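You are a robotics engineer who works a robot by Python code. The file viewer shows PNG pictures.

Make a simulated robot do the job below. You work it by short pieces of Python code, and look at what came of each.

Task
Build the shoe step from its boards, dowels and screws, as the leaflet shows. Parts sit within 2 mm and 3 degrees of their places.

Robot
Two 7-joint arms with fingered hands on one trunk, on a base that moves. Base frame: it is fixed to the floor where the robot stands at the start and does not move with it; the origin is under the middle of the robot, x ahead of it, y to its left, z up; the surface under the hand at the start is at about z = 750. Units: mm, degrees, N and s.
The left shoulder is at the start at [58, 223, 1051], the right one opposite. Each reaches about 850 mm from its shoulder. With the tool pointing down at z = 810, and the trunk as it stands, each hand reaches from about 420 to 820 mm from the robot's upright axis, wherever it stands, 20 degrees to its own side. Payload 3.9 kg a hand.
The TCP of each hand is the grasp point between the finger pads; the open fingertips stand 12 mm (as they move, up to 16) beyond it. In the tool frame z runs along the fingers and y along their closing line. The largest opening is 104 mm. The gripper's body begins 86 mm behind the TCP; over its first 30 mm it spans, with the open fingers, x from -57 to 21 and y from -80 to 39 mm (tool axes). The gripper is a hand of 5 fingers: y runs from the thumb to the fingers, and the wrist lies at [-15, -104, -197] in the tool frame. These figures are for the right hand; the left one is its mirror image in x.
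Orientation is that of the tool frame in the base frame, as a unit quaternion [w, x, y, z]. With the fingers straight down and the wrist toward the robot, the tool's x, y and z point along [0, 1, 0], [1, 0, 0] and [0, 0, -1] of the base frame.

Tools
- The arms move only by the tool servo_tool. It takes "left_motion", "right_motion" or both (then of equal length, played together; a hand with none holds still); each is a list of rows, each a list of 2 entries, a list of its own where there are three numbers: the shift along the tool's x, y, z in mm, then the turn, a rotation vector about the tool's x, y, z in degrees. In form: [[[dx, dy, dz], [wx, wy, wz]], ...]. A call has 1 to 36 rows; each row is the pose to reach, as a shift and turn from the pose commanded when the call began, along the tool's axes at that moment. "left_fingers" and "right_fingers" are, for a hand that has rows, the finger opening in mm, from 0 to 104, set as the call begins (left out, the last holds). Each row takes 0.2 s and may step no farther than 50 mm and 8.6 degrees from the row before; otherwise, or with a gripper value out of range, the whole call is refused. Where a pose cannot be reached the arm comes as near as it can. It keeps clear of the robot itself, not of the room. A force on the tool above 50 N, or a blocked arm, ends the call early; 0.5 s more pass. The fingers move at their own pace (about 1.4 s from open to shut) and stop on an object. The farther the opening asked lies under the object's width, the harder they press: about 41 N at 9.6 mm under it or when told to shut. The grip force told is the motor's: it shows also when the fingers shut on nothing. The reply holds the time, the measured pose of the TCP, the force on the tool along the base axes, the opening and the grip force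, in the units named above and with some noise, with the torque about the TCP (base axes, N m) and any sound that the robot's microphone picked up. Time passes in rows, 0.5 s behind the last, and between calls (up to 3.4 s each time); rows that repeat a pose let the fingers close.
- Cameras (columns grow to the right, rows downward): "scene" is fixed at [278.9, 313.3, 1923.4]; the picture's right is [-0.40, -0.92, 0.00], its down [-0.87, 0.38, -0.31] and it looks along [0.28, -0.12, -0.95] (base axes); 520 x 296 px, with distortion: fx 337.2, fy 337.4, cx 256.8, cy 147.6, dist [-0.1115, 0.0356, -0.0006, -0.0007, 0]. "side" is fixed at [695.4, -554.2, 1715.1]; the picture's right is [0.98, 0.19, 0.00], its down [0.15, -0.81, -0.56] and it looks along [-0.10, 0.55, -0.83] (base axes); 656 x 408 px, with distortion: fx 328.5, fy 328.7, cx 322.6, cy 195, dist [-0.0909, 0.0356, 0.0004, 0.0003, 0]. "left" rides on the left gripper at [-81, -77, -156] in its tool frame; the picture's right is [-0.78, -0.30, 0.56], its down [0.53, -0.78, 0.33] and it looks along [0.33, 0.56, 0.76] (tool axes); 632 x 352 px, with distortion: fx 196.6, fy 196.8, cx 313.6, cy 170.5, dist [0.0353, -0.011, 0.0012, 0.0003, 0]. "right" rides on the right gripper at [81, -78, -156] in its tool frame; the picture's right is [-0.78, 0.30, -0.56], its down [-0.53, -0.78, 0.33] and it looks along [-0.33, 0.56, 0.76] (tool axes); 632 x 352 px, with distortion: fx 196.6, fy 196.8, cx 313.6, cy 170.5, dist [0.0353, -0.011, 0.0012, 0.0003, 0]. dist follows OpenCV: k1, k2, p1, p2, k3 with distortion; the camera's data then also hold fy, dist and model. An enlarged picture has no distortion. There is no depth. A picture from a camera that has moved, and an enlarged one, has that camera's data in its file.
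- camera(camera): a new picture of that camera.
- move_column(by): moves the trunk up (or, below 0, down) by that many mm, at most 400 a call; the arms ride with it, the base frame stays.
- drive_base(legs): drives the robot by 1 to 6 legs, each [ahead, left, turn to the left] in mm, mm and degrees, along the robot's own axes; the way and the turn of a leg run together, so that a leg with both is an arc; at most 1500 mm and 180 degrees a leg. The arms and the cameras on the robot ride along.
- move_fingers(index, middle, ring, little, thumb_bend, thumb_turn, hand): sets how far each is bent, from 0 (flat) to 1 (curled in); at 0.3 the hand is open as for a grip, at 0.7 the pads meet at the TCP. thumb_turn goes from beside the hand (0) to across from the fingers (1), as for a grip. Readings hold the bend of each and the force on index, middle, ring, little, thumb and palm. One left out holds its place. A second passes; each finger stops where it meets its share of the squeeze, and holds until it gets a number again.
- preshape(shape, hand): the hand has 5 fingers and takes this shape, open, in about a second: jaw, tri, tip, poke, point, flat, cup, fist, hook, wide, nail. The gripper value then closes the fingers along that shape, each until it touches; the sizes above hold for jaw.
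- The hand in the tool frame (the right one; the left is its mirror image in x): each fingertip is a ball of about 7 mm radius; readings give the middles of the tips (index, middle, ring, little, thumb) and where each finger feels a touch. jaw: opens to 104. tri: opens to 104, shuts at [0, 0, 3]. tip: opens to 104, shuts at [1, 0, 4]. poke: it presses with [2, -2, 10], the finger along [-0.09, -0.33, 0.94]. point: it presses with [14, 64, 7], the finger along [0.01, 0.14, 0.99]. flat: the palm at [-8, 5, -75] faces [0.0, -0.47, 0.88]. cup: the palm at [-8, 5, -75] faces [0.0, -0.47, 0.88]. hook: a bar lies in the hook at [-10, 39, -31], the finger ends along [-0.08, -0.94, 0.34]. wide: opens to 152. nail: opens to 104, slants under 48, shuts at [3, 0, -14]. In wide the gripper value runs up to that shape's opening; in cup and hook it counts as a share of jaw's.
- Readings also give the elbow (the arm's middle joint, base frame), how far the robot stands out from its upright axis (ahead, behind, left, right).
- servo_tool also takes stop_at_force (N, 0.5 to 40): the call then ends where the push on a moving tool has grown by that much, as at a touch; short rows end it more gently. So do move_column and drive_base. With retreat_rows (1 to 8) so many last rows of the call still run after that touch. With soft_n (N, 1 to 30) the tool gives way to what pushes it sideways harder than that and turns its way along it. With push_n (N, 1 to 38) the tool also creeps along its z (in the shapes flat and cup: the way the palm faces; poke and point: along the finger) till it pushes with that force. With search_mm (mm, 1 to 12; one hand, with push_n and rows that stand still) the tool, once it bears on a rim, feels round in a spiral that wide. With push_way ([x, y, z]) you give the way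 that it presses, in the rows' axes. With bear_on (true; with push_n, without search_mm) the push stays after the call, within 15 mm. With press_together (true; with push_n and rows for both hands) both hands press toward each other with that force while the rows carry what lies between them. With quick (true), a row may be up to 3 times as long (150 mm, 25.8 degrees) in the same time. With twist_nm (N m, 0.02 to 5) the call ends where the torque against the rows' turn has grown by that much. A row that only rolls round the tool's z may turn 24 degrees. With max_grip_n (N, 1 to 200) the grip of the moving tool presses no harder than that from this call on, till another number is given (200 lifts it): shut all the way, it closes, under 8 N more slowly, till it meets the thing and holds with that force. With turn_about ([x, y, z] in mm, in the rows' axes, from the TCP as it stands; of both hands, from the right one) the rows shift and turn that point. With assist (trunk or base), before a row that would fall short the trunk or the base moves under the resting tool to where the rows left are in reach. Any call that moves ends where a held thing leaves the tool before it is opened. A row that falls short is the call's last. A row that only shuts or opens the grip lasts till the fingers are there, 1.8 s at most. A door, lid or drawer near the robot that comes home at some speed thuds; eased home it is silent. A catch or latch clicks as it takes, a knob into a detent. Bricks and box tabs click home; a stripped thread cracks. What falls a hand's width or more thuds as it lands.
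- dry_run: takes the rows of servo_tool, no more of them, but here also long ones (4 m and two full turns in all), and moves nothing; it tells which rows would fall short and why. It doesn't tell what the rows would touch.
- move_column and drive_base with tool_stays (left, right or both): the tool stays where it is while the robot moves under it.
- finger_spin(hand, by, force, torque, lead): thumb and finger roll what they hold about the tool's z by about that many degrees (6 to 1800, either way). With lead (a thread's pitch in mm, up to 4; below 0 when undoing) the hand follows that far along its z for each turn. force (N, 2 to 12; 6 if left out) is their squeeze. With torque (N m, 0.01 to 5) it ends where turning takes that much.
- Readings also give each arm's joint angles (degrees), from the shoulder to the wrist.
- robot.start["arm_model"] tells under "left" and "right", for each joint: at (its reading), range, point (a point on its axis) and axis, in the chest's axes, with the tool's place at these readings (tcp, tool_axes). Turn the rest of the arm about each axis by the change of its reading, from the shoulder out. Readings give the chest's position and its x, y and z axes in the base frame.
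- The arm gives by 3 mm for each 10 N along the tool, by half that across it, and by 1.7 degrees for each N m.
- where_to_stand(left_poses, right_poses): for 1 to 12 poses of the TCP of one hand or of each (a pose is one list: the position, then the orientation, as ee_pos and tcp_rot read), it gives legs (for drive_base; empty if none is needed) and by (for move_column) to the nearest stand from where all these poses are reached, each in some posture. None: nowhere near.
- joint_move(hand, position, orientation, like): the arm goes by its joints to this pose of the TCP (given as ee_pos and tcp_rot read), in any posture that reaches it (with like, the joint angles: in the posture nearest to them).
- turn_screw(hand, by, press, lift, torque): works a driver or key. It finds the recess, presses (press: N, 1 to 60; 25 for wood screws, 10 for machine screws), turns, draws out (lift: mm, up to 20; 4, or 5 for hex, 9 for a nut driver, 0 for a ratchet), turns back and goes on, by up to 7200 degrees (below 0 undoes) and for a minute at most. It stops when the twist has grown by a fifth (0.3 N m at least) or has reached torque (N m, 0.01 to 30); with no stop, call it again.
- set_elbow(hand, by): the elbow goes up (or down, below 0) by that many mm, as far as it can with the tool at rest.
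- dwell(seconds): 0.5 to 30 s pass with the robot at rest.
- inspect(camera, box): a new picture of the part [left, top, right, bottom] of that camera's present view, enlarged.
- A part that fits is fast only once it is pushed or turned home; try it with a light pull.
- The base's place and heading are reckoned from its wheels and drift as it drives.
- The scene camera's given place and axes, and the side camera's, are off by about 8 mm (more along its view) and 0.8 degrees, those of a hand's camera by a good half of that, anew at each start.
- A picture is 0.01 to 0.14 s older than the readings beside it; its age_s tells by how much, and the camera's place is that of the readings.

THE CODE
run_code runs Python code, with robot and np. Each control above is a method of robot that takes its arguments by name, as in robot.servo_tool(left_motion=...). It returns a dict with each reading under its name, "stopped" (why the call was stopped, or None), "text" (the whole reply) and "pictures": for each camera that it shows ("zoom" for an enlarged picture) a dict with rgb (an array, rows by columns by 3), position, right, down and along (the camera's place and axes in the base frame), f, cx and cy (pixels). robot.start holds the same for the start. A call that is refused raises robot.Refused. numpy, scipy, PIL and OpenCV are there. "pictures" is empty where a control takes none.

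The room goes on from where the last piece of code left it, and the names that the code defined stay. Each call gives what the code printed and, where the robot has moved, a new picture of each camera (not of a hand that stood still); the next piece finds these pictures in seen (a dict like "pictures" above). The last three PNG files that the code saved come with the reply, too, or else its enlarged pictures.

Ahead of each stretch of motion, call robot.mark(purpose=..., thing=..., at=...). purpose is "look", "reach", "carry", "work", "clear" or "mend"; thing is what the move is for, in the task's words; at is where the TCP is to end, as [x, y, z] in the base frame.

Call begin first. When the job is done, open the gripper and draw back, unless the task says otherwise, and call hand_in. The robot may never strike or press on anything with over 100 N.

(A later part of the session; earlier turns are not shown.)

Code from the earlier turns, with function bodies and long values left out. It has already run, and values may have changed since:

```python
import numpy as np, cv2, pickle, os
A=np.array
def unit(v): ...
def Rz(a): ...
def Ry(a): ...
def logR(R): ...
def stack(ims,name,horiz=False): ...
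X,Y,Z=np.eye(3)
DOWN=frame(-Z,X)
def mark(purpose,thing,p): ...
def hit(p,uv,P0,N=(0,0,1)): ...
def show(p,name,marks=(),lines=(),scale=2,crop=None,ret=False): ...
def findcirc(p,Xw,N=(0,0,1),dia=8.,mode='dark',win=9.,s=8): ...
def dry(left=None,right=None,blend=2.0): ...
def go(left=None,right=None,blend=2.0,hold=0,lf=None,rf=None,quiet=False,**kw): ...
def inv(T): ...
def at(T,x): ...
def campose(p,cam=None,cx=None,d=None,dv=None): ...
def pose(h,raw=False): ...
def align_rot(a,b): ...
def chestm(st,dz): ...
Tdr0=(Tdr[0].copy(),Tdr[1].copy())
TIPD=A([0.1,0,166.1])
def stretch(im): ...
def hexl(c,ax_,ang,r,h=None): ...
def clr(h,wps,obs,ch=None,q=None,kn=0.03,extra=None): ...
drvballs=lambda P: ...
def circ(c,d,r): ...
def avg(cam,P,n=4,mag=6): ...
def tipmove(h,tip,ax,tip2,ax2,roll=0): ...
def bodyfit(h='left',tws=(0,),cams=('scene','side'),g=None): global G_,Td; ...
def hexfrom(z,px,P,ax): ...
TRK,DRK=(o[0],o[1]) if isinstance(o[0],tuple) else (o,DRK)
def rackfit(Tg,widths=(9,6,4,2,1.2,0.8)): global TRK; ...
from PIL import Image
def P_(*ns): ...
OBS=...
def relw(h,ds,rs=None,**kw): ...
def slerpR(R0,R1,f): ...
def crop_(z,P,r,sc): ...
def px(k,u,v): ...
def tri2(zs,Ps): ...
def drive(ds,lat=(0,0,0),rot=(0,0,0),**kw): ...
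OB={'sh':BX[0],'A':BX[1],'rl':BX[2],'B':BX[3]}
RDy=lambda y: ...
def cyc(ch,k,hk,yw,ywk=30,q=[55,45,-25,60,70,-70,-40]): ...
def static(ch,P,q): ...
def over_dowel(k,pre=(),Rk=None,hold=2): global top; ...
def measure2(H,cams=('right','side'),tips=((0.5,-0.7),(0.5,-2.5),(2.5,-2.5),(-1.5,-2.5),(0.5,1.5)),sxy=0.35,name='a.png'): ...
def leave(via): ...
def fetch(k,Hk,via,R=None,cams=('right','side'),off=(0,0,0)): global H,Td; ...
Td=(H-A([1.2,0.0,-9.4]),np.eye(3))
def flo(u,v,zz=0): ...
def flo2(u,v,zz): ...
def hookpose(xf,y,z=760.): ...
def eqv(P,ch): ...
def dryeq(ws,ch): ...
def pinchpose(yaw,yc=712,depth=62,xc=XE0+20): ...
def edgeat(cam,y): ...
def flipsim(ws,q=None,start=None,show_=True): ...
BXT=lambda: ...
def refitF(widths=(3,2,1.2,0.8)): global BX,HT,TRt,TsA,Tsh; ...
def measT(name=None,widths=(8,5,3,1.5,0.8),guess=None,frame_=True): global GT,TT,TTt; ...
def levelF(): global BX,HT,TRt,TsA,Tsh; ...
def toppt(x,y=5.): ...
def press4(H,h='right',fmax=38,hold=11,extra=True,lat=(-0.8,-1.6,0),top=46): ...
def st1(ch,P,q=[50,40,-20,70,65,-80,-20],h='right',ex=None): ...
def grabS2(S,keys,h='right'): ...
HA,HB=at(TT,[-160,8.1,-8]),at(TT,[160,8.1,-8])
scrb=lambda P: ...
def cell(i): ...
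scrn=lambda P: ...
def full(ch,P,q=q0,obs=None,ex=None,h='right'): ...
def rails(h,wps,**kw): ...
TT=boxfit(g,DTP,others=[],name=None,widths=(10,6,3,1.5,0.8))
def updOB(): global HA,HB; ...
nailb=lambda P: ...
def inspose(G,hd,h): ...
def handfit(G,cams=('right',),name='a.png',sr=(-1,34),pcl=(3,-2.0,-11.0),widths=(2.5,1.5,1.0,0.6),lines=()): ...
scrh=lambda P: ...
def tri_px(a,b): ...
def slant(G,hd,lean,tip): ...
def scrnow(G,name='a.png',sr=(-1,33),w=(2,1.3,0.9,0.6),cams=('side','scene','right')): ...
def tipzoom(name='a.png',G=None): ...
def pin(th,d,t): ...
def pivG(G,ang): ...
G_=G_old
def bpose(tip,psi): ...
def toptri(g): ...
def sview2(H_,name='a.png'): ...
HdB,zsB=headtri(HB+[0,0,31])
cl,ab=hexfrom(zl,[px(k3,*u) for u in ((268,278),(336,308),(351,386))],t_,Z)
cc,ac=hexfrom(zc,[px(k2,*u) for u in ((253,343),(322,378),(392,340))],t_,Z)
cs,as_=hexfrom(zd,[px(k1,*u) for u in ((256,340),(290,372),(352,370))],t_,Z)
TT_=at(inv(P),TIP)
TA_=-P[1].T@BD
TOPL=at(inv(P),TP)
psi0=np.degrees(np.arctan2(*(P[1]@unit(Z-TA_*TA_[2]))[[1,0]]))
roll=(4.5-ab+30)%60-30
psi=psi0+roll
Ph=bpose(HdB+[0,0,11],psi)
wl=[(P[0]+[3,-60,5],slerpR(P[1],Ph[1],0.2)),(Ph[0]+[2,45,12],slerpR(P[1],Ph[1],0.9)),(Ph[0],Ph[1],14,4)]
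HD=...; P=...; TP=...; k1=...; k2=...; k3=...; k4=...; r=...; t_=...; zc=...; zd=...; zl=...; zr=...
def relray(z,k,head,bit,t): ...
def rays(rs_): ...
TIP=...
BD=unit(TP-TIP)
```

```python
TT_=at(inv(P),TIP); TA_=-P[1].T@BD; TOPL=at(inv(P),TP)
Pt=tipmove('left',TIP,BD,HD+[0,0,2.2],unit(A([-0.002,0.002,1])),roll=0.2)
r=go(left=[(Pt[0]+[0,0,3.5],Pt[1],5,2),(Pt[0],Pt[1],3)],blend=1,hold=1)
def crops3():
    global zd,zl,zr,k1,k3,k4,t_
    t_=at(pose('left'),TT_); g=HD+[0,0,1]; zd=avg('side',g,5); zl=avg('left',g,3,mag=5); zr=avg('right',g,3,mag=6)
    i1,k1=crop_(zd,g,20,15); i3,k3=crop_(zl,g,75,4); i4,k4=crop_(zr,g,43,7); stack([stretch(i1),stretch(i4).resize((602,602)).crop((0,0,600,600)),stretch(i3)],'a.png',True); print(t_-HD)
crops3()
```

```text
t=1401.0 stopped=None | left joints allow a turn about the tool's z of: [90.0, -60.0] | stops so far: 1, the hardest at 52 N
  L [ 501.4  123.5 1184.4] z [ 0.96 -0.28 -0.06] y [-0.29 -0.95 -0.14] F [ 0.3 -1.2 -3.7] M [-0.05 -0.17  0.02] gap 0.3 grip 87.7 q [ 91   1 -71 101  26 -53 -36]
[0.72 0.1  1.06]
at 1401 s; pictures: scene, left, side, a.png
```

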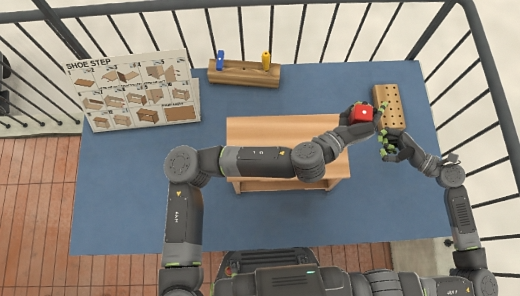

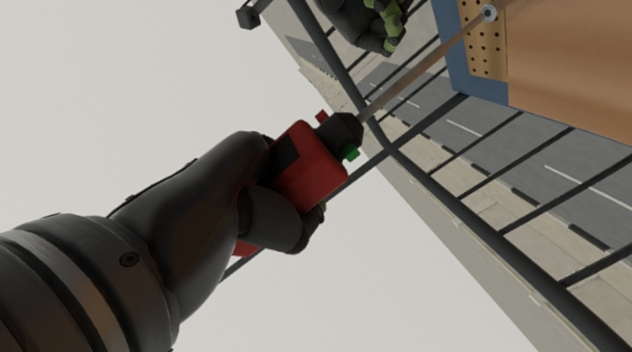

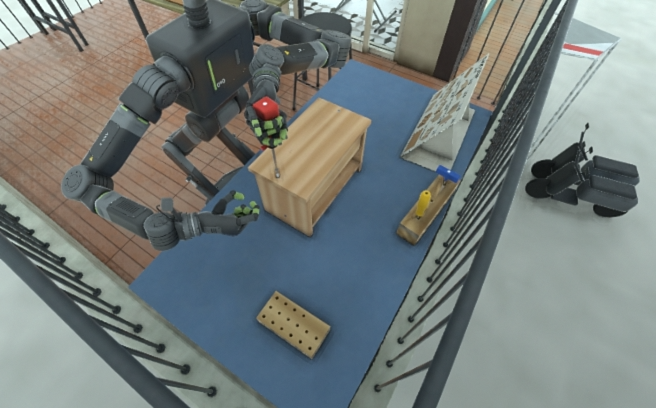

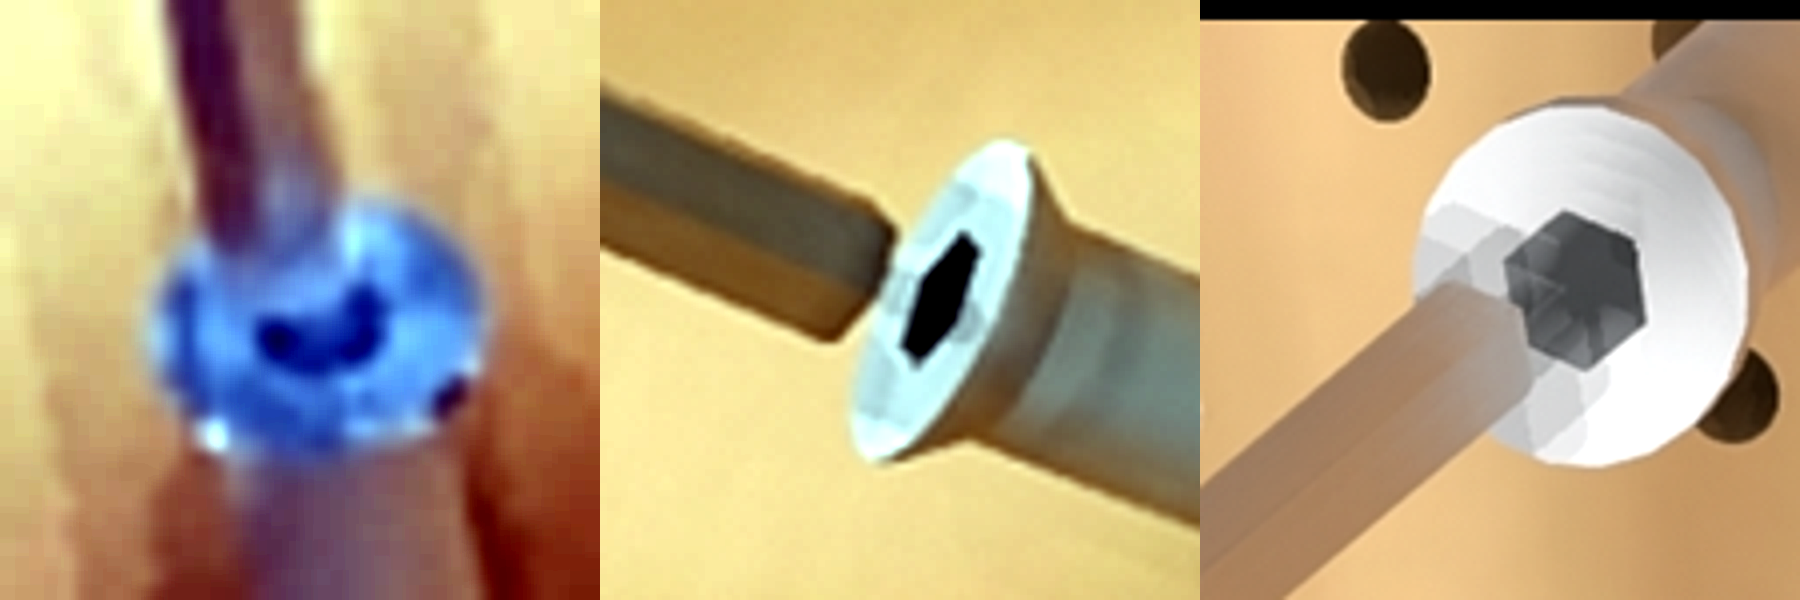

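```python
TIP=rays([relray(zr,k4,[(341,300)],((298,233),(278,297),(232,344)),t_),relray(zl,k3,((367,207),(436,237),(447,320),(389,373),(318,339),(304,263)),((251,277),(319,307),(334,384)),t_)])
stack([show(z,None,crop=(HD,r_),scale=300/r_,lines=hexl(TIP,-Z,3,2.25,18)+[circ(HD,Z,5)]) for z,r_ in ((zd,25),)],'a.png',True)
```

```text
r 2.23 angle 1.1 res 0.13
   r 2.30 angle 3.7 res 0.11
   r 2.21 angle 4.5 res 0.00
  tip - head [-0.42 -0.38  2.86] miss [0.04, 0.04] cam off [[-0.6, 0.3, -0.2], [-0.8, -0.8, 0.3]]
at 1401 s; pictures: a.png
```

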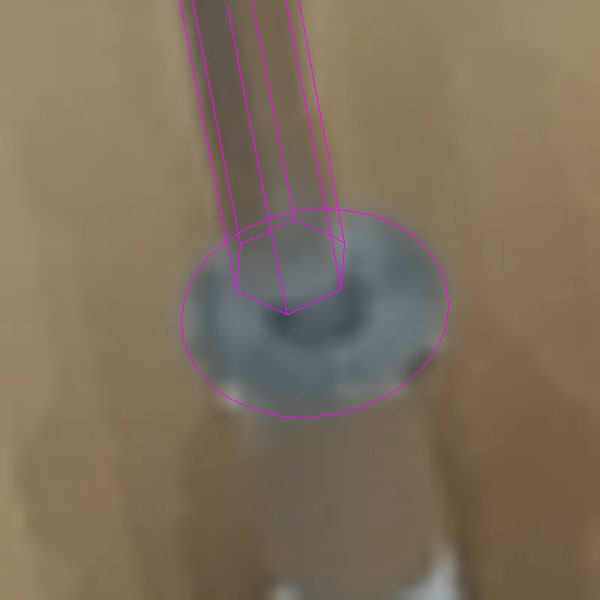

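```python
mark('work','screw (B end)',pose('left')[0]-[0,0,36])
P=pose('left'); TT_=at(inv(P),TIP); p0=P[0]
r=relw('left',[(0.42,0.38,-z_) for z_ in (0.4,1.2,2.2,3.2,4.4,5.7,7,8.3)],stop_at_force=4)
print((pose('left')[0]-p0).round(2)); crops3(); TP=toptri(at(pose('left'),TOPL)); print('tip height by top mark',TP[2]-220-HD[2],(TP-HB).round(2))
```

```text
t=1403.2 stopped=stopped in row 8 (left hand): the force on the tool changed by as much as was asked; the commanded pose now lies on the row's line, as far along as the tool got | left joints allow a turn about the tool's z of: [90.0, -60.0] | stops so far: 1, the hardest at 52 N | stopped in row 8 (left hand): the force on the tool changed by as much as was asked; the commanded pose now lies on the row's line, as far along as the tool got
  L [ 502.   124.  1180.1] z [ 0.96 -0.28 -0.06] y [-0.29 -0.95 -0.14] F [ 0.6  0.  -2.8] M [-0.08 -0.13  0.  ] gap 0.3 grip 88.6 q [ 90   1 -71 102  26 -53 -35]
[ 0.6   0.48 -4.3 ]
[-0.38  0.24 -1.23]
[(np.float64(8.32), 0.17), (np.float64(8.36), 0.14)]
  tri [ 447.8   138.26 1238.52] miss [0.04, 0.04]
tip height by top mark -2.539116604541732 [  0.36   2.7  248.34]
at 1403 s; pictures: scene, left, side, a.png
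```

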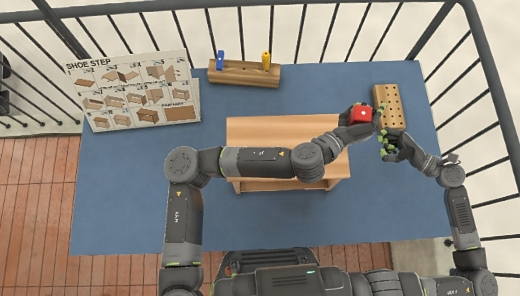

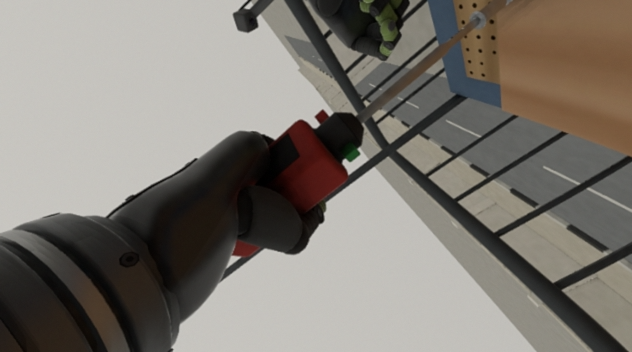

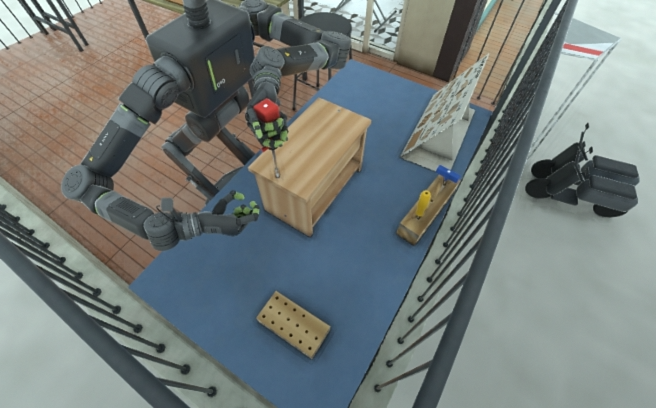

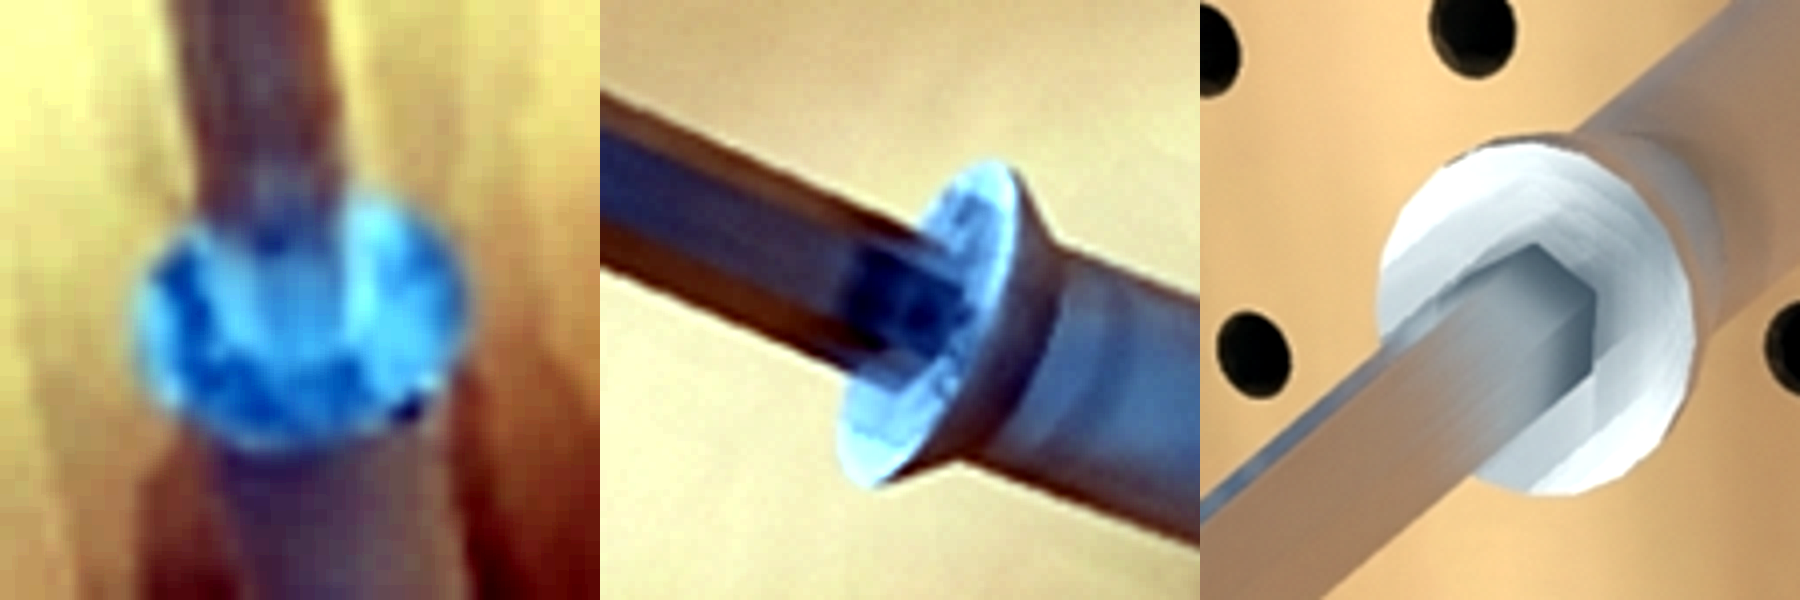

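```python
P=pose('left'); p00=P[0].copy(); TT0=TT
ds=[2,4,6,8,10]+[10+1.4*i for i in range(1,23)]+[41.5]*9; print(len(ds))
r=drive(ds,lat=(0.3,-2.0,0)); print(r.get('heard'))
e=measT(frame_=False,guess=TT); print('piece moved',(TT[0]-TT0[0]).round(2),logR(TT[1]@TT0[1].T).round(2)); updOB()
zs=[avg('side',HB+[0,0,10],2),avg('right',HB,2,6),avg('left',HB,1,mag=4)]
stack([show(zs[0],None,crop=(HB+[0,0,10],55),scale=5,lines=[circ(HB,Z,5.4)]),show(zs[1],None,crop=(HB,68),scale=4),show(zs[2],None,crop=(HB,110),scale=2.5)],'a.png',True)
TP=toptri(at(pose('left'),TOPL)); print('top mark - hole',(TP-HB).round(2),'head over face about',TP[2]-220+2.5-HB[2])
```

```text
36
None ['heard: click']
  t 1410.5 pos 31.4 push 20.8 twist 1.60 bit up [0.01 0.01 1.  ] F [ 2.5  0.8 17.8] R [-0.2  1.   0.3] [-0.01 -0.   -0.05] [50.2, 25.1, 11.9, 11.0, 72.1, 21.0]
click
asm [458.85 295.43 982.03] sd [0.01 0.01 0.02 0.01 0.01 0.  ] [('scene', 245, 203), ('side', 387, 346)]
  top [-0.12  0.22  0.14] [ 0.01  0.02 -0.04] {'Ab': [-0.0, 0.2, 0.1], 'Af': [-0.0, 0.3, 0.2], 'Bb': [-0.2, 0.2, 0.1], 'Bf': [-0.2, 0.3, 0.1]} grip [259.9  14.9 -28.4]
piece moved [-0.11  0.07 -0.13] [ 0.01 -0.04 -0.05]
holes [454.3 455.6 990.1] [447.2 135.6 990. ]
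[(np.float64(8.31), 0.17), (np.float64(8.35), 0.18)]
  tri [ 448.28  136.91 1207.07] miss [0.04, 0.04]
top mark - hole [  1.08   1.27 217.06] head over face about -0.44177572691421574
at 1411 s; pictures: scene, left, side, a.png
```

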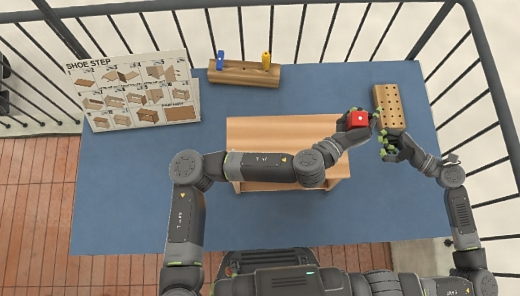

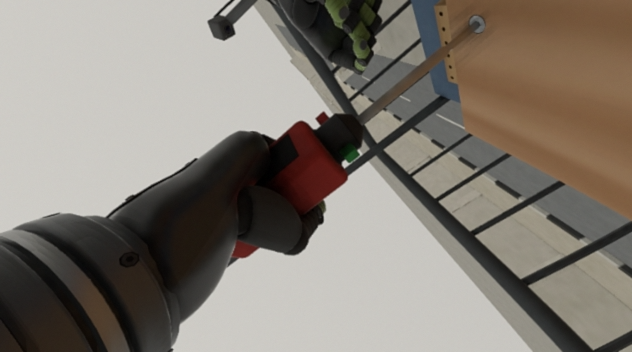

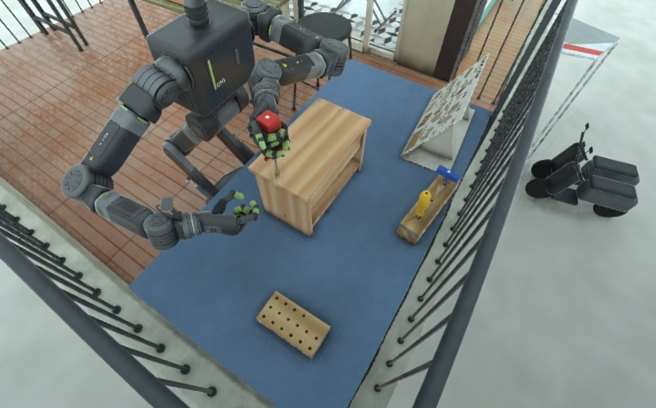

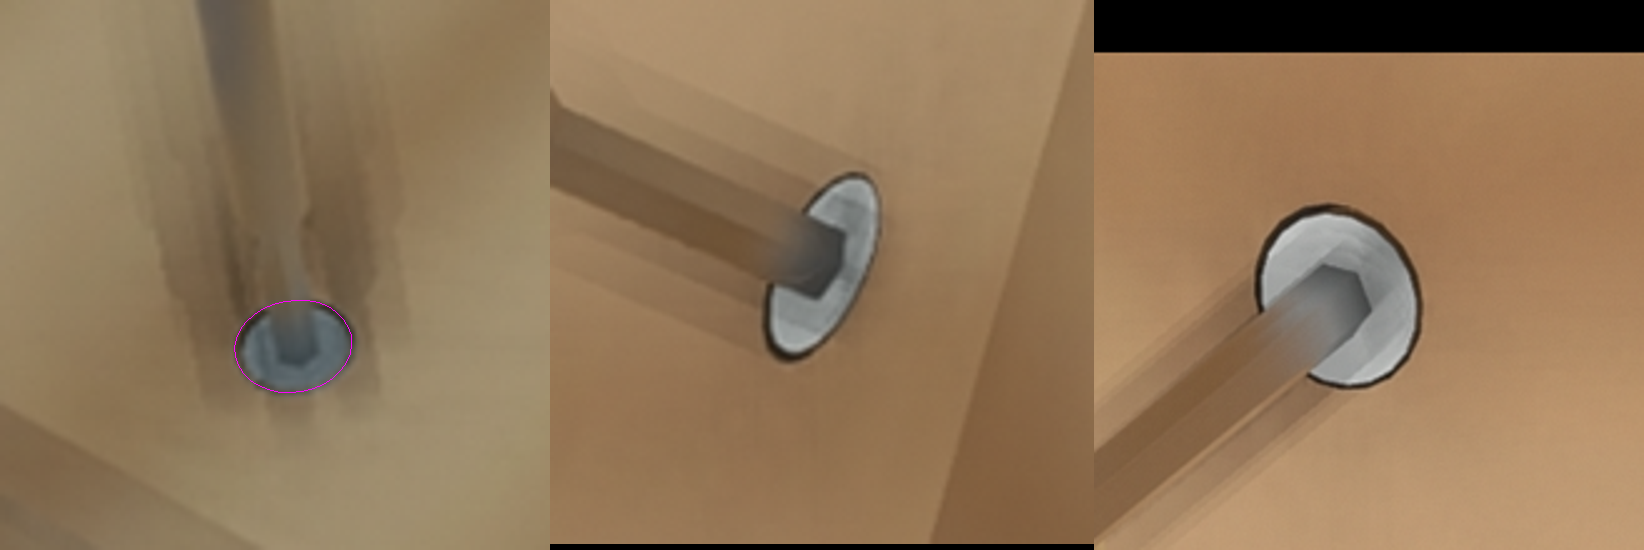

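```python
mark('clear','screw (B end)',pose('left')[0]+[0,0,55])
r=drive([-4,-8,-11,-14,-18,-26,-40,-56,-66],rot=(0,0,4.5)); print(r.get('heard'))
P=pose('left'); TP=toptri(at(P,TOPL)); G_old=G_
# driver frame from the measured axis
Gz=align_rot(G_old[1][:,2],TA_)@G_old[1]; G_=(TT_-Gz@TIPD,Gz); pics=bodyfit(); print(at(G_,TIPD),TT_)
print('original',Tdr0[0].round(1),Tdr0[1].round(2)); print('now',Td[1].round(2))
for i in (8,9,10,11,12,13,14,15,16,17,18,19,20):
    pass
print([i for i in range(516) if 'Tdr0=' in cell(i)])
rs=robot.start['pictures']; 
im=Image.fromarray(rs['scene']['rgb']).crop((200,30,300,100)).resize((800,560),Image.BICUBIC); im2=Image.fromarray(rs['side']['rgb']).crop((385,150,485,250)).resize((560,560),Image.BICUBIC); stack([im,im2],'a.png',True)
z=avg('side',Td[0]-[0,0,30],2,6); show(z,'b.png',crop=(Td[0]-[0,0,30],130),scale=3)
```

```text
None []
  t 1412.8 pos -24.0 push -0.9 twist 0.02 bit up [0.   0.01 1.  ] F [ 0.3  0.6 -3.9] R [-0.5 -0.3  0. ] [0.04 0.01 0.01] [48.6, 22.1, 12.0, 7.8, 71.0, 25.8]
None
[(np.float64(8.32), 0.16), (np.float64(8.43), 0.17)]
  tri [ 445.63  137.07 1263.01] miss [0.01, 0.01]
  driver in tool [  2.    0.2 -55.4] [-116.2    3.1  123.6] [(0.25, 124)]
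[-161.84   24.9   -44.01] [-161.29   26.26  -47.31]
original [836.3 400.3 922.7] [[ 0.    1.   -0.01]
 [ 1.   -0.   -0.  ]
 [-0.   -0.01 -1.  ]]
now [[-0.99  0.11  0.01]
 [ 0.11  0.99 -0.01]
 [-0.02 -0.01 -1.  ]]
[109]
at 1413 s; pictures: scene, left, side, a.png, b.png
```

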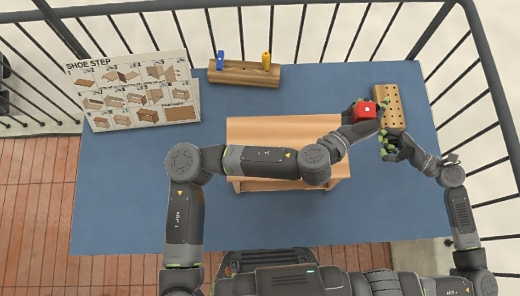

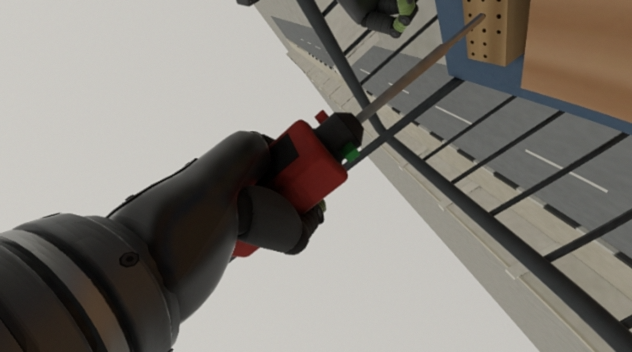

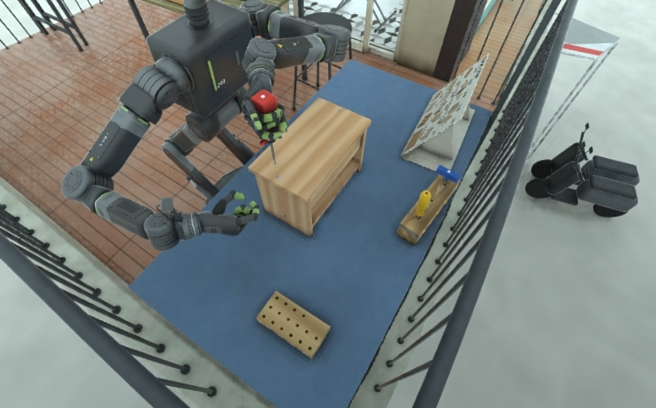

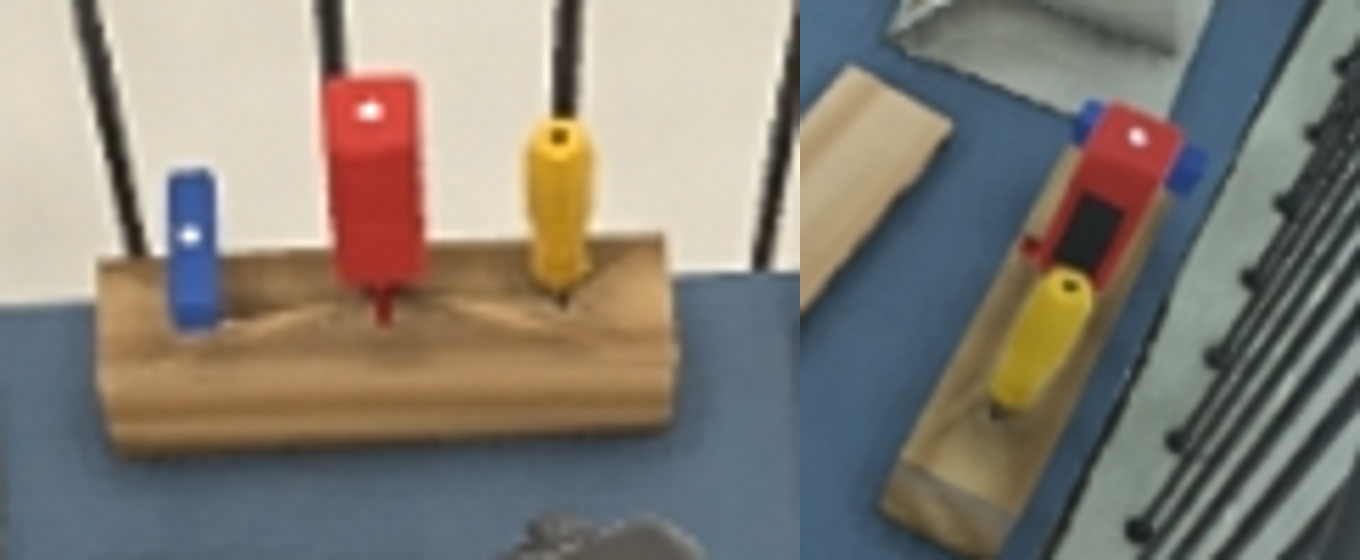

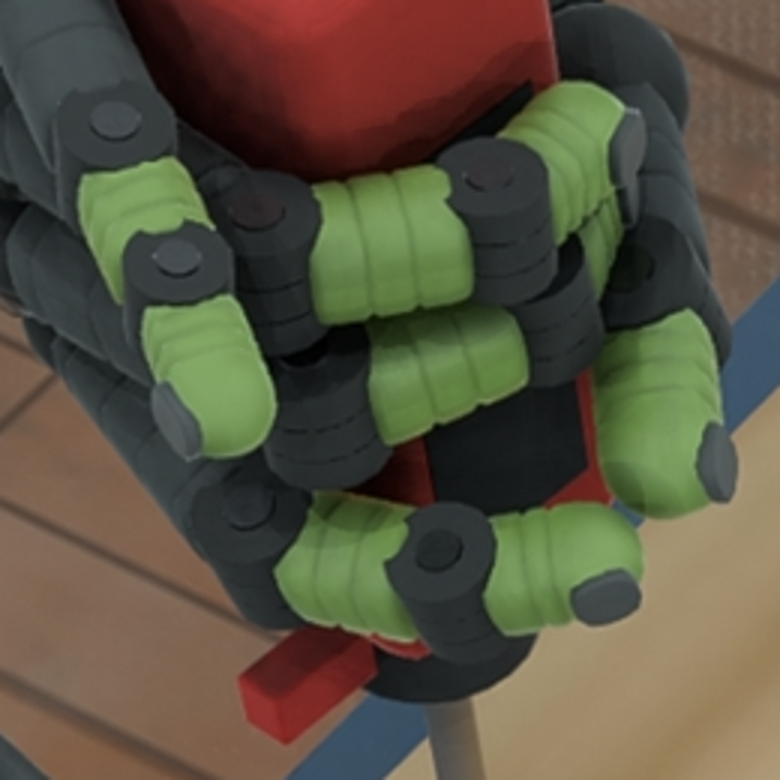

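```python
G_=(TT_-Gz@TIPD,Gz)
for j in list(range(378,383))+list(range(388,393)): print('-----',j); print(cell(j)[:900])
P_('rackfit')
```

```text
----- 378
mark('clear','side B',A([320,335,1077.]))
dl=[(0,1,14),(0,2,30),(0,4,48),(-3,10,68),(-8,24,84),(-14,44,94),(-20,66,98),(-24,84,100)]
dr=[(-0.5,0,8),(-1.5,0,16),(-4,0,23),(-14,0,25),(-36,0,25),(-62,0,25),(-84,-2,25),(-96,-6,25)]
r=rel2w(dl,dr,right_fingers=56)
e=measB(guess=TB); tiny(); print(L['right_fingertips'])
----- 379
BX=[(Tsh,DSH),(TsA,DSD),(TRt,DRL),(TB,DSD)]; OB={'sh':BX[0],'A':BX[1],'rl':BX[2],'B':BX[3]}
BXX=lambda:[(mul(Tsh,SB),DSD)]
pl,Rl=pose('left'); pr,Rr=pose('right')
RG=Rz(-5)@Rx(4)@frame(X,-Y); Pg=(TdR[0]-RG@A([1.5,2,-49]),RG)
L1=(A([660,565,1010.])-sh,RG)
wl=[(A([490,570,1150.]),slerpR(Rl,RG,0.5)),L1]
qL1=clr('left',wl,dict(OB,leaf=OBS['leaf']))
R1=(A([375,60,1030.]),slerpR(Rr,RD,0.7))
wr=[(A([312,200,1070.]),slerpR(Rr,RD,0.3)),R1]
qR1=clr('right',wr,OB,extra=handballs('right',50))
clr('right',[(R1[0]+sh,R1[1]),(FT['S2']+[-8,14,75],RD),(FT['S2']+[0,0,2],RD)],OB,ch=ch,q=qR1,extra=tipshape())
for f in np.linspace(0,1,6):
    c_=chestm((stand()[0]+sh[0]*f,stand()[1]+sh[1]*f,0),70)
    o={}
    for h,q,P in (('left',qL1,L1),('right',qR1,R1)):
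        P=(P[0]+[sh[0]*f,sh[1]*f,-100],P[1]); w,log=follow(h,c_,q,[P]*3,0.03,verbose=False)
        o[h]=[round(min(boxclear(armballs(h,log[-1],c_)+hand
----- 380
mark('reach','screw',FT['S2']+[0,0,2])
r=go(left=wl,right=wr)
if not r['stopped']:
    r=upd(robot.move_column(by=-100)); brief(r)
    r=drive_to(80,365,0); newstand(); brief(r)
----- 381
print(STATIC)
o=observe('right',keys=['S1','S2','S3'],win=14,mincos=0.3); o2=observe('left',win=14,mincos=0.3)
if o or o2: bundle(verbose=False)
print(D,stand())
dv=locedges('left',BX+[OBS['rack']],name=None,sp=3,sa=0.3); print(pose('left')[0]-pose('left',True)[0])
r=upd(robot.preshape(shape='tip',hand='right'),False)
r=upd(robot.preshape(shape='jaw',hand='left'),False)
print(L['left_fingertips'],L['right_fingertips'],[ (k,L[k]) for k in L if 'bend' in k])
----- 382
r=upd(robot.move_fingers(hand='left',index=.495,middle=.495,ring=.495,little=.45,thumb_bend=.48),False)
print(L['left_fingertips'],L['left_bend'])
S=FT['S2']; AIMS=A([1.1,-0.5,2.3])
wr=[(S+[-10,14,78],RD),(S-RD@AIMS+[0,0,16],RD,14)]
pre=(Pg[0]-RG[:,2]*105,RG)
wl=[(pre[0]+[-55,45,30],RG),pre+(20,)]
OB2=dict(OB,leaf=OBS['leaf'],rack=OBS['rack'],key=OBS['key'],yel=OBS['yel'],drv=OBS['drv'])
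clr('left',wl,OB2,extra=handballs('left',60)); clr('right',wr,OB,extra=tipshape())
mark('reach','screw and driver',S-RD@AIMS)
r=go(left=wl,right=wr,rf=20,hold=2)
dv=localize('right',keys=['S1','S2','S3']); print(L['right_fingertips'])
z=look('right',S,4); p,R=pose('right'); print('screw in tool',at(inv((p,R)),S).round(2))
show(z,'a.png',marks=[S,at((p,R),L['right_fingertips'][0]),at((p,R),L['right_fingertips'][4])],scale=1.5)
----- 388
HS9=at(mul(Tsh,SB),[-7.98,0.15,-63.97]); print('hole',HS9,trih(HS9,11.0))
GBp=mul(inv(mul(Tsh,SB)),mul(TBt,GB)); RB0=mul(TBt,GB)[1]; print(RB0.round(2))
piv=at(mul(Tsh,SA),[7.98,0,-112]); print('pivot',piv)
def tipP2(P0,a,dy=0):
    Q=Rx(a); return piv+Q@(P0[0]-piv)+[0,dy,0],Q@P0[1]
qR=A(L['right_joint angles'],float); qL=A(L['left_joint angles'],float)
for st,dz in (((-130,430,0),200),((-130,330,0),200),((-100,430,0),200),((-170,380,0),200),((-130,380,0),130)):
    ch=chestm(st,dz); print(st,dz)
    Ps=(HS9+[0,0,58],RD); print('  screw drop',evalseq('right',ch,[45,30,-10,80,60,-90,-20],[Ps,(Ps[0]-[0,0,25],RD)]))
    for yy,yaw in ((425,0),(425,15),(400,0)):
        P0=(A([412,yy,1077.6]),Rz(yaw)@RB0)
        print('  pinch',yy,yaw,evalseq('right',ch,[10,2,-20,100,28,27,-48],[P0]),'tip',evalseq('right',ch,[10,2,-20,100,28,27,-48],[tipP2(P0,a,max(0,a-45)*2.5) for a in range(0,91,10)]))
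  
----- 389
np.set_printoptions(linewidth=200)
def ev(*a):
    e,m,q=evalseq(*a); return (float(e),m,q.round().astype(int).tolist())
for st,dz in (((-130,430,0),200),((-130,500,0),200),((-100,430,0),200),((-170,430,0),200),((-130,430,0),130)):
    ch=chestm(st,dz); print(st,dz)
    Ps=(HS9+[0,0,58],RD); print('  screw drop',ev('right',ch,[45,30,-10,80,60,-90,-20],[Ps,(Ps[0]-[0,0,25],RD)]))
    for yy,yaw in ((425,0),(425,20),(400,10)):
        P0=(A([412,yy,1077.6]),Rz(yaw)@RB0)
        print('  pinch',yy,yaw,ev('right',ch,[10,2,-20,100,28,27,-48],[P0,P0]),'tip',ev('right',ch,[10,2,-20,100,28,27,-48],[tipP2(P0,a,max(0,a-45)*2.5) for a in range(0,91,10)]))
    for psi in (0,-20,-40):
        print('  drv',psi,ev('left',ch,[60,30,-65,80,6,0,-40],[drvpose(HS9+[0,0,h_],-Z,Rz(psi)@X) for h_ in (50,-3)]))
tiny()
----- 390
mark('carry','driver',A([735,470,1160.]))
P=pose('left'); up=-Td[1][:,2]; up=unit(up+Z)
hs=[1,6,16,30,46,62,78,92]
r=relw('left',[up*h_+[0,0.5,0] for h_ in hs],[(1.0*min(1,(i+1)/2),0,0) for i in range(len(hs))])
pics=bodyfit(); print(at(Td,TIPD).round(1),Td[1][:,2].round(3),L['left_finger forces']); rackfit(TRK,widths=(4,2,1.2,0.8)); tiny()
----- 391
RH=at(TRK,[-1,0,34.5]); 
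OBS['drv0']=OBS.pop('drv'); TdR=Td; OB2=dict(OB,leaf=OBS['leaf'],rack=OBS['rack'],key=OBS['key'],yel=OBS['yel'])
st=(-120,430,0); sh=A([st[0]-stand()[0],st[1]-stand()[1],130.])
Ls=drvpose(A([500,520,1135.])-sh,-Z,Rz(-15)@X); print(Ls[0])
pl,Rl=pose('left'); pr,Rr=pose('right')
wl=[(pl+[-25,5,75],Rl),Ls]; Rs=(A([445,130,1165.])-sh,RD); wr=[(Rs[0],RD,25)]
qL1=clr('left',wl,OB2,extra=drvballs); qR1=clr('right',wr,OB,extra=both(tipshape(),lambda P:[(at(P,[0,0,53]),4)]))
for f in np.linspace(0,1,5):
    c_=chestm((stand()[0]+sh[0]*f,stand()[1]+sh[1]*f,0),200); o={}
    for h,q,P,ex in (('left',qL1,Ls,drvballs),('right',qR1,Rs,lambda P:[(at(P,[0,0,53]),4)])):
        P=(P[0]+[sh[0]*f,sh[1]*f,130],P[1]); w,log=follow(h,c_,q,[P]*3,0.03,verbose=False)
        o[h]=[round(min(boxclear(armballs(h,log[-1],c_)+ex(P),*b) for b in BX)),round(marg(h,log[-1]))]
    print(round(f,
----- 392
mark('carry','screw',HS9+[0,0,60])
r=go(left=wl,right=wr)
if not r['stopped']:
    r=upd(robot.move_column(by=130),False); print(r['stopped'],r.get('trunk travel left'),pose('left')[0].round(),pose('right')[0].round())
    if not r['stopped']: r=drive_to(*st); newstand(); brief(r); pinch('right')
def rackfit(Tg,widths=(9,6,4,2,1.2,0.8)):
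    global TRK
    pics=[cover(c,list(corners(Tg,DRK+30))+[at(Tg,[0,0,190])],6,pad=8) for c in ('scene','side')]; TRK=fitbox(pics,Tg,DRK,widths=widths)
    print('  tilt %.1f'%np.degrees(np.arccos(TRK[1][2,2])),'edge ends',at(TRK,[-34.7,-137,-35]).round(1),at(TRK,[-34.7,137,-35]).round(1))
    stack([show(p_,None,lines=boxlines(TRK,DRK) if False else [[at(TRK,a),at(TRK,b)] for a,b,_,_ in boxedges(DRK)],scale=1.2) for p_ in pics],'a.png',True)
at 1413 s; pictures: none, as the robot has not moved
```

```python
rackfit(TRK,widths=(4,2,1.2,0.8)); RH=at(TRK,[-1,0,34.5]); print(RH, TRK[0], logR(TRK[1]))
for c in ('scene','side'):
    f_=findcirc(avg(c,RH,3),RH,dia=10,win=9); print(c,None if f_ is None else ((f_[1]-RH).round(2),round(f_[2],2),round(f_[3],2)))
OB2={'top':OB['top'],**{k:OBS[k] for k in ('leaf','key','yel','rack')}}
qr=[79,7,-92,33,29,17,-41]
def topgripP(phi,pit,zz=958): 
    R=Rz(phi)@Ry(-pit)@DOWN; return A([RH[0],RH[1],zz])-R@A([2.5,0,3]),R
for st in ((84,320,-25),(84,280,-25),(84,340,-35),(84,300,-15),(70,330,-30)):
    ch=chestm(st,70); print(st)
    for psi in (-5,-15):
        Pr=bpose(RH-[0,0,64],psi); print('   rack',psi,full(ch,Pr,qr,OB2,h='left')); print('     back',full(ch,(Pr[0]-Pr[1][:,2]*105,Pr[1]),qr,OB2,h='left'))
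    for pit in (8,20):
        for phi in (0,-40,-80): print('   top',pit,phi,full(ch,topgripP(phi,pit),[70,25,-30,50,60,-70,-30],{k:OB2[k] for k in ('top','leaf','yel')},h='left'))
```

```text
fit [835.34 415.93 785.7 ] sd [0.01 0.02 0.03 0.02 0.02 0.01] [('scene', 259, 199, 0.06), ('side', 279, 165, 0.22)] 
  tilt 0.5 edge ends [781.8 285.3 750.3] [820.9 556.5 750.5]
[834.03 416.08 820.19] [835.34 415.93 785.7 ] [ 0.02 -0.53 -8.21]
scene (array([ 1.36, -0.27,  0.  ]), np.float64(10.69), 0.31)
side (array([ 1.34, -0.09,  0.  ]), np.float64(10.72), 0.31)
(84, 320, -25)
   rack -5 ('e0 m68 rail75 tab75', {'top': 80, 'leaf': 28, 'key': 23, 'yel': 9, 'rack': 51}, [58, 61, -65, 76, 31, 6, -52])
     back ('e0 m41 rail179 tab80', {'top': 22, 'leaf': 63, 'key': 79, 'yel': 62, 'rack': 99}, [19, 65, -25, 103, 16, -7, -46])
   rack -15 ('e0 m60 rail76 tab75', {'top': 103, 'leaf': 0, 'key': 17, 'yel': 10, 'rack': 37}, [73, 61, -87, 68, 26, 22, -39])
     back ('e0 m48 rail177 tab80', {'top': 68, 'leaf': 28, 'key': 67, 'yel': 73, 'rack': 100}, [40, 76, -54, 96, 31, 12, -52])
   top 8 0 ('e0 m31 rail86 tab196', {'top': 55, 'leaf': 120, 'yel': 63}, [63, 42, -32, 83, 28, -84, 39])
   top 8 -40 ('e0 m42 rail77 tab204', {'top': 74, 'leaf': 95, 'yel': 61}, [62, 46, -25, 73, 61, -73, -10])
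   top 8 -80 ('e0 m26 rail73 tab232', {'top': 70, 'leaf': 75, 'yel': 55}, [80, 38, -29, 34, 81, -89, -67])
   top 20 0 ('e0 m37 rail101 tab160', {'top': 24, 'leaf': 119, 'yel': 61}, [52, 42, -25, 93, 17, -78, 42])
   top 20 -40 ('e0 m54 rail88 tab173', {'top': 76, 'leaf': 76, 'yel': 66}, [50, 48, -16, 81, 62, -61, -11])
   top 20 -80 ('e0 m28 rail75 tab230', {'top': 69, 'leaf': 35, 'yel': 64}, [74, 40, -20, 36, 88, -87, -71])
(84, 280, -25)
   rack -5 ('e0 m69 rail75 tab75', {'top': 74, 'leaf': 28, 'key': 23, 'yel': 9, 'rack': 51}, [59, 65, -69, 75, 31, 11, -48])
     back ('e0 m42 rail179 tab80', {'top': 22, 'leaf': 63, 'key': 79, 'yel': 62, 'rack': 99}, [11, 69, -18, 102, 17, -1, -45])
   rack -15 ('e0 m58 rail76 tab75', {'top': 88, 'leaf': 0, 'key': 17, 'yel': 10, 'rack': 37}, [73, 64, -89, 67, 24, 27, -37])
     back ('e0 m50 rail177 tab80', {'top': 68, 'leaf': 28, 'key': 67, 'yel': 73, 'rack': 100}, [41, 81, -58, 94, 33, 19, -51])
   top 8 0 ('e0 m32 rail86 tab197', {'top': 44, 'leaf': 120, 'yel': 63}, [60, 47, -29, 84, 32, -83, 36])
   top 8 -40 ('e0 m42 rail77 tab207', {'top': 57, 'leaf': 95, 'yel': 61}, [60, 50, -23, 72, 65, -73, -14])
   top 8 -80 ('e0 m23 rail73 tab232', {'top': 58, 'leaf': 75, 'yel': 55}, [82, 40, -28, 31, 82, -92, -71])
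   top 20 0 ('e0 m40 rail101 tab164', {'top': 21, 'leaf': 119, 'yel': 61}, [49, 47, -22, 94, 21, -75, 40])
   top 20 -40 ('e0 m54 rail88 tab177', {'top': 59, 'leaf': 76, 'yel': 66}, [47, 52, -13, 80, 67, -61, -15])
   top 20 -80 ('e0 m25 rail75 tab230', {'top': 53, 'leaf': 35, 'yel': 64}, [76, 42, -20, 31, 89, -90, -75])
(84, 340, -35)
   rack -5 ('e0 m59 rail75 tab75', {'top': 84, 'leaf': 28, 'key': 23, 'yel': 9, 'rack': 51}, [27, 68, -30, 85, 23, 1, -48])
     back ('e0 m34 rail179 tab80', {'top': 22, 'leaf': 63, 'key': 79, 'yel': 62, 'rack': 99}, [-13, 64, 7, 110, 6, -9, -37])
   rack -15 ('e0 m66 rail76 tab75', {'top': 103, 'leaf': 0, 'key': 17, 'yel': 10, 'rack': 37}, [52, 74, -66, 78, 30, 18, -46])
     back ('e0 m41 rail177 tab80', {'top': 68, 'leaf': 28, 'key': 67, 'yel': 73, 'rack': 100}, [-22, 74, 10, 103, 20, 8, -44])
   top 8 0 ('e0 m29 rail86 tab201', {'top': 66, 'leaf': 120, 'yel': 63}, [53, 56, -25, 92, 32, -86, 45])
   top 8 -40 ('e0 m44 rail77 tab207', {'top': 76, 'leaf': 95, 'yel': 61}, [49, 60, -16, 82, 65, -71, -3])
   top 8 -80 ('e0 m27 rail73 tab232', {'top': 72, 'leaf': 66, 'yel': 55}, [67, 54, -23, 52, 87, -88, -58])
   top 20 0 ('e0 m35 rail101 tab170', {'top': 39, 'leaf': 119, 'yel': 61}, [41, 55, -17, 101, 19, -80, 48])
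   top 20 -40 ('e0 m54 rail88 tab187', {'top': 80, 'leaf': 76, 'yel': 66}, [33, 62, -4, 90, 66, -57, -3])
   top 20 -80 ('e0 m31 rail75 tab214', {'top': 67, 'leaf': 35, 'yel': 64}, [58, 54, -12, 53, 95, -84, -62])
(84, 300, -15)
   rack -5 ('e0 m62 rail75 tab75', {'top': 73, 'leaf': 28, 'key': 23, 'yel': 9, 'rack': 51}, [73, 48, -84, 64, 29, 12, -45])
     back ('e0 m49 rail179 tab80', {'top': 22, 'leaf': 63, 'key': 79, 'yel': 62, 'rack': 99}, [46, 59, -53, 95, 26, -4, -54])
   rack -15 ('e0 m52 rail76 tab75', {'top': 88, 'leaf': 0, 'key': 17, 'yel': 10, 'rack': 37}, [80, 45, -95, 55, 21, 28, -32])
     back ('e0 m56 rail177 tab80', {'top': 68, 'leaf': 28, 'key': 67, 'yel': 73, 'rack': 100}, [69, 64, -84, 88, 27, 16, -45])
   top 8 0 ('e0 m35 rail86 tab205', {'top': 43, 'leaf': 120, 'yel': 63}, [69, 30, -37, 72, 27, -80, 33])
   top 8 -40 ('e0 m43 rail77 tab218', {'top': 64, 'leaf': 95, 'yel': 61}, [71, 33, -31, 60, 60, -72, -18])
   top 8 -80 ('e14 m3 rail87 tab232', {'top': 97, 'leaf': 74, 'yel': 54}, [94, 20, -31, 5, 76, -86, -82])
   top 20 0 ('e0 m42 rail101 tab164', {'top': 17, 'leaf': 119, 'yel': 61}, [60, 31, -31, 83, 15, -73, 37])
   top 20 -40 ('e0 m53 rail88 tab179', {'top': 65, 'leaf': 76, 'yel': 66}, [61, 35, -23, 70, 61, -62, -19])
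   top 20 -80 ('e13 m18 rail89 tab231', {'top': 70, 'leaf': 36, 'yel': 62}, [84, 26, -24, 20, 85, -86, -79])
(70, 330, -30)
   rack -5 ('e0 m68 rail75 tab75', {'top': 80, 'leaf': 28, 'key': 23, 'yel': 9, 'rack': 51}, [50, 65, -56, 76, 30, 6, -51])
     back ('e0 m40 rail179 tab80', {'top': 22, 'leaf': 63, 'key': 79, 'yel': 62, 'rack': 99}, [7, 66, -13, 104, 12, -7, -42])
   rack -15 ('e0 m63 rail76 tab75', {'top': 104, 'leaf': 0, 'key': 17, 'yel': 10, 'rack': 37}, [69, 66, -84, 69, 27, 22, -40])
     back ('e0 m47 rail177 tab80', {'top': 68, 'leaf': 28, 'key': 67, 'yel': 73, 'rack': 100}, [19, 78, -33, 97, 32, 12, -53])
   top 8 0 ('e0 m31 rail86 tab198', {'top': 57, 'leaf': 120, 'yel': 63}, [60, 48, -29, 84, 29, -84, 39])
   top 8 -40 ('e0 m43 rail77 tab207', {'top': 75, 'leaf': 95, 'yel': 61}, [59, 52, -22, 73, 62, -72, -9])
   top 8 -80 ('e0 m26 rail73 tab232', {'top': 70, 'leaf': 75, 'yel': 55}, [79, 43, -27, 35, 81, -89, -66])
   top 20 0 ('e0 m37 rail101 tab165', {'top': 28, 'leaf': 119, 'yel': 61}, [49, 47, -22, 93, 18, -78, 43])
   top 20 -40 ('e0 m55 rail88 tab178', {'top': 78, 'leaf': 76, 'yel': 66}, [46, 54, -12, 82, 64, -60, -10])
   top 20 -80 ('e0 m28 rail75 tab230', {'top': 69, 'leaf': 35, 'yel': 64}, [72, 45, -18, 37, 89, -87, -70])
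at 1413 s; pictures: a.png
```

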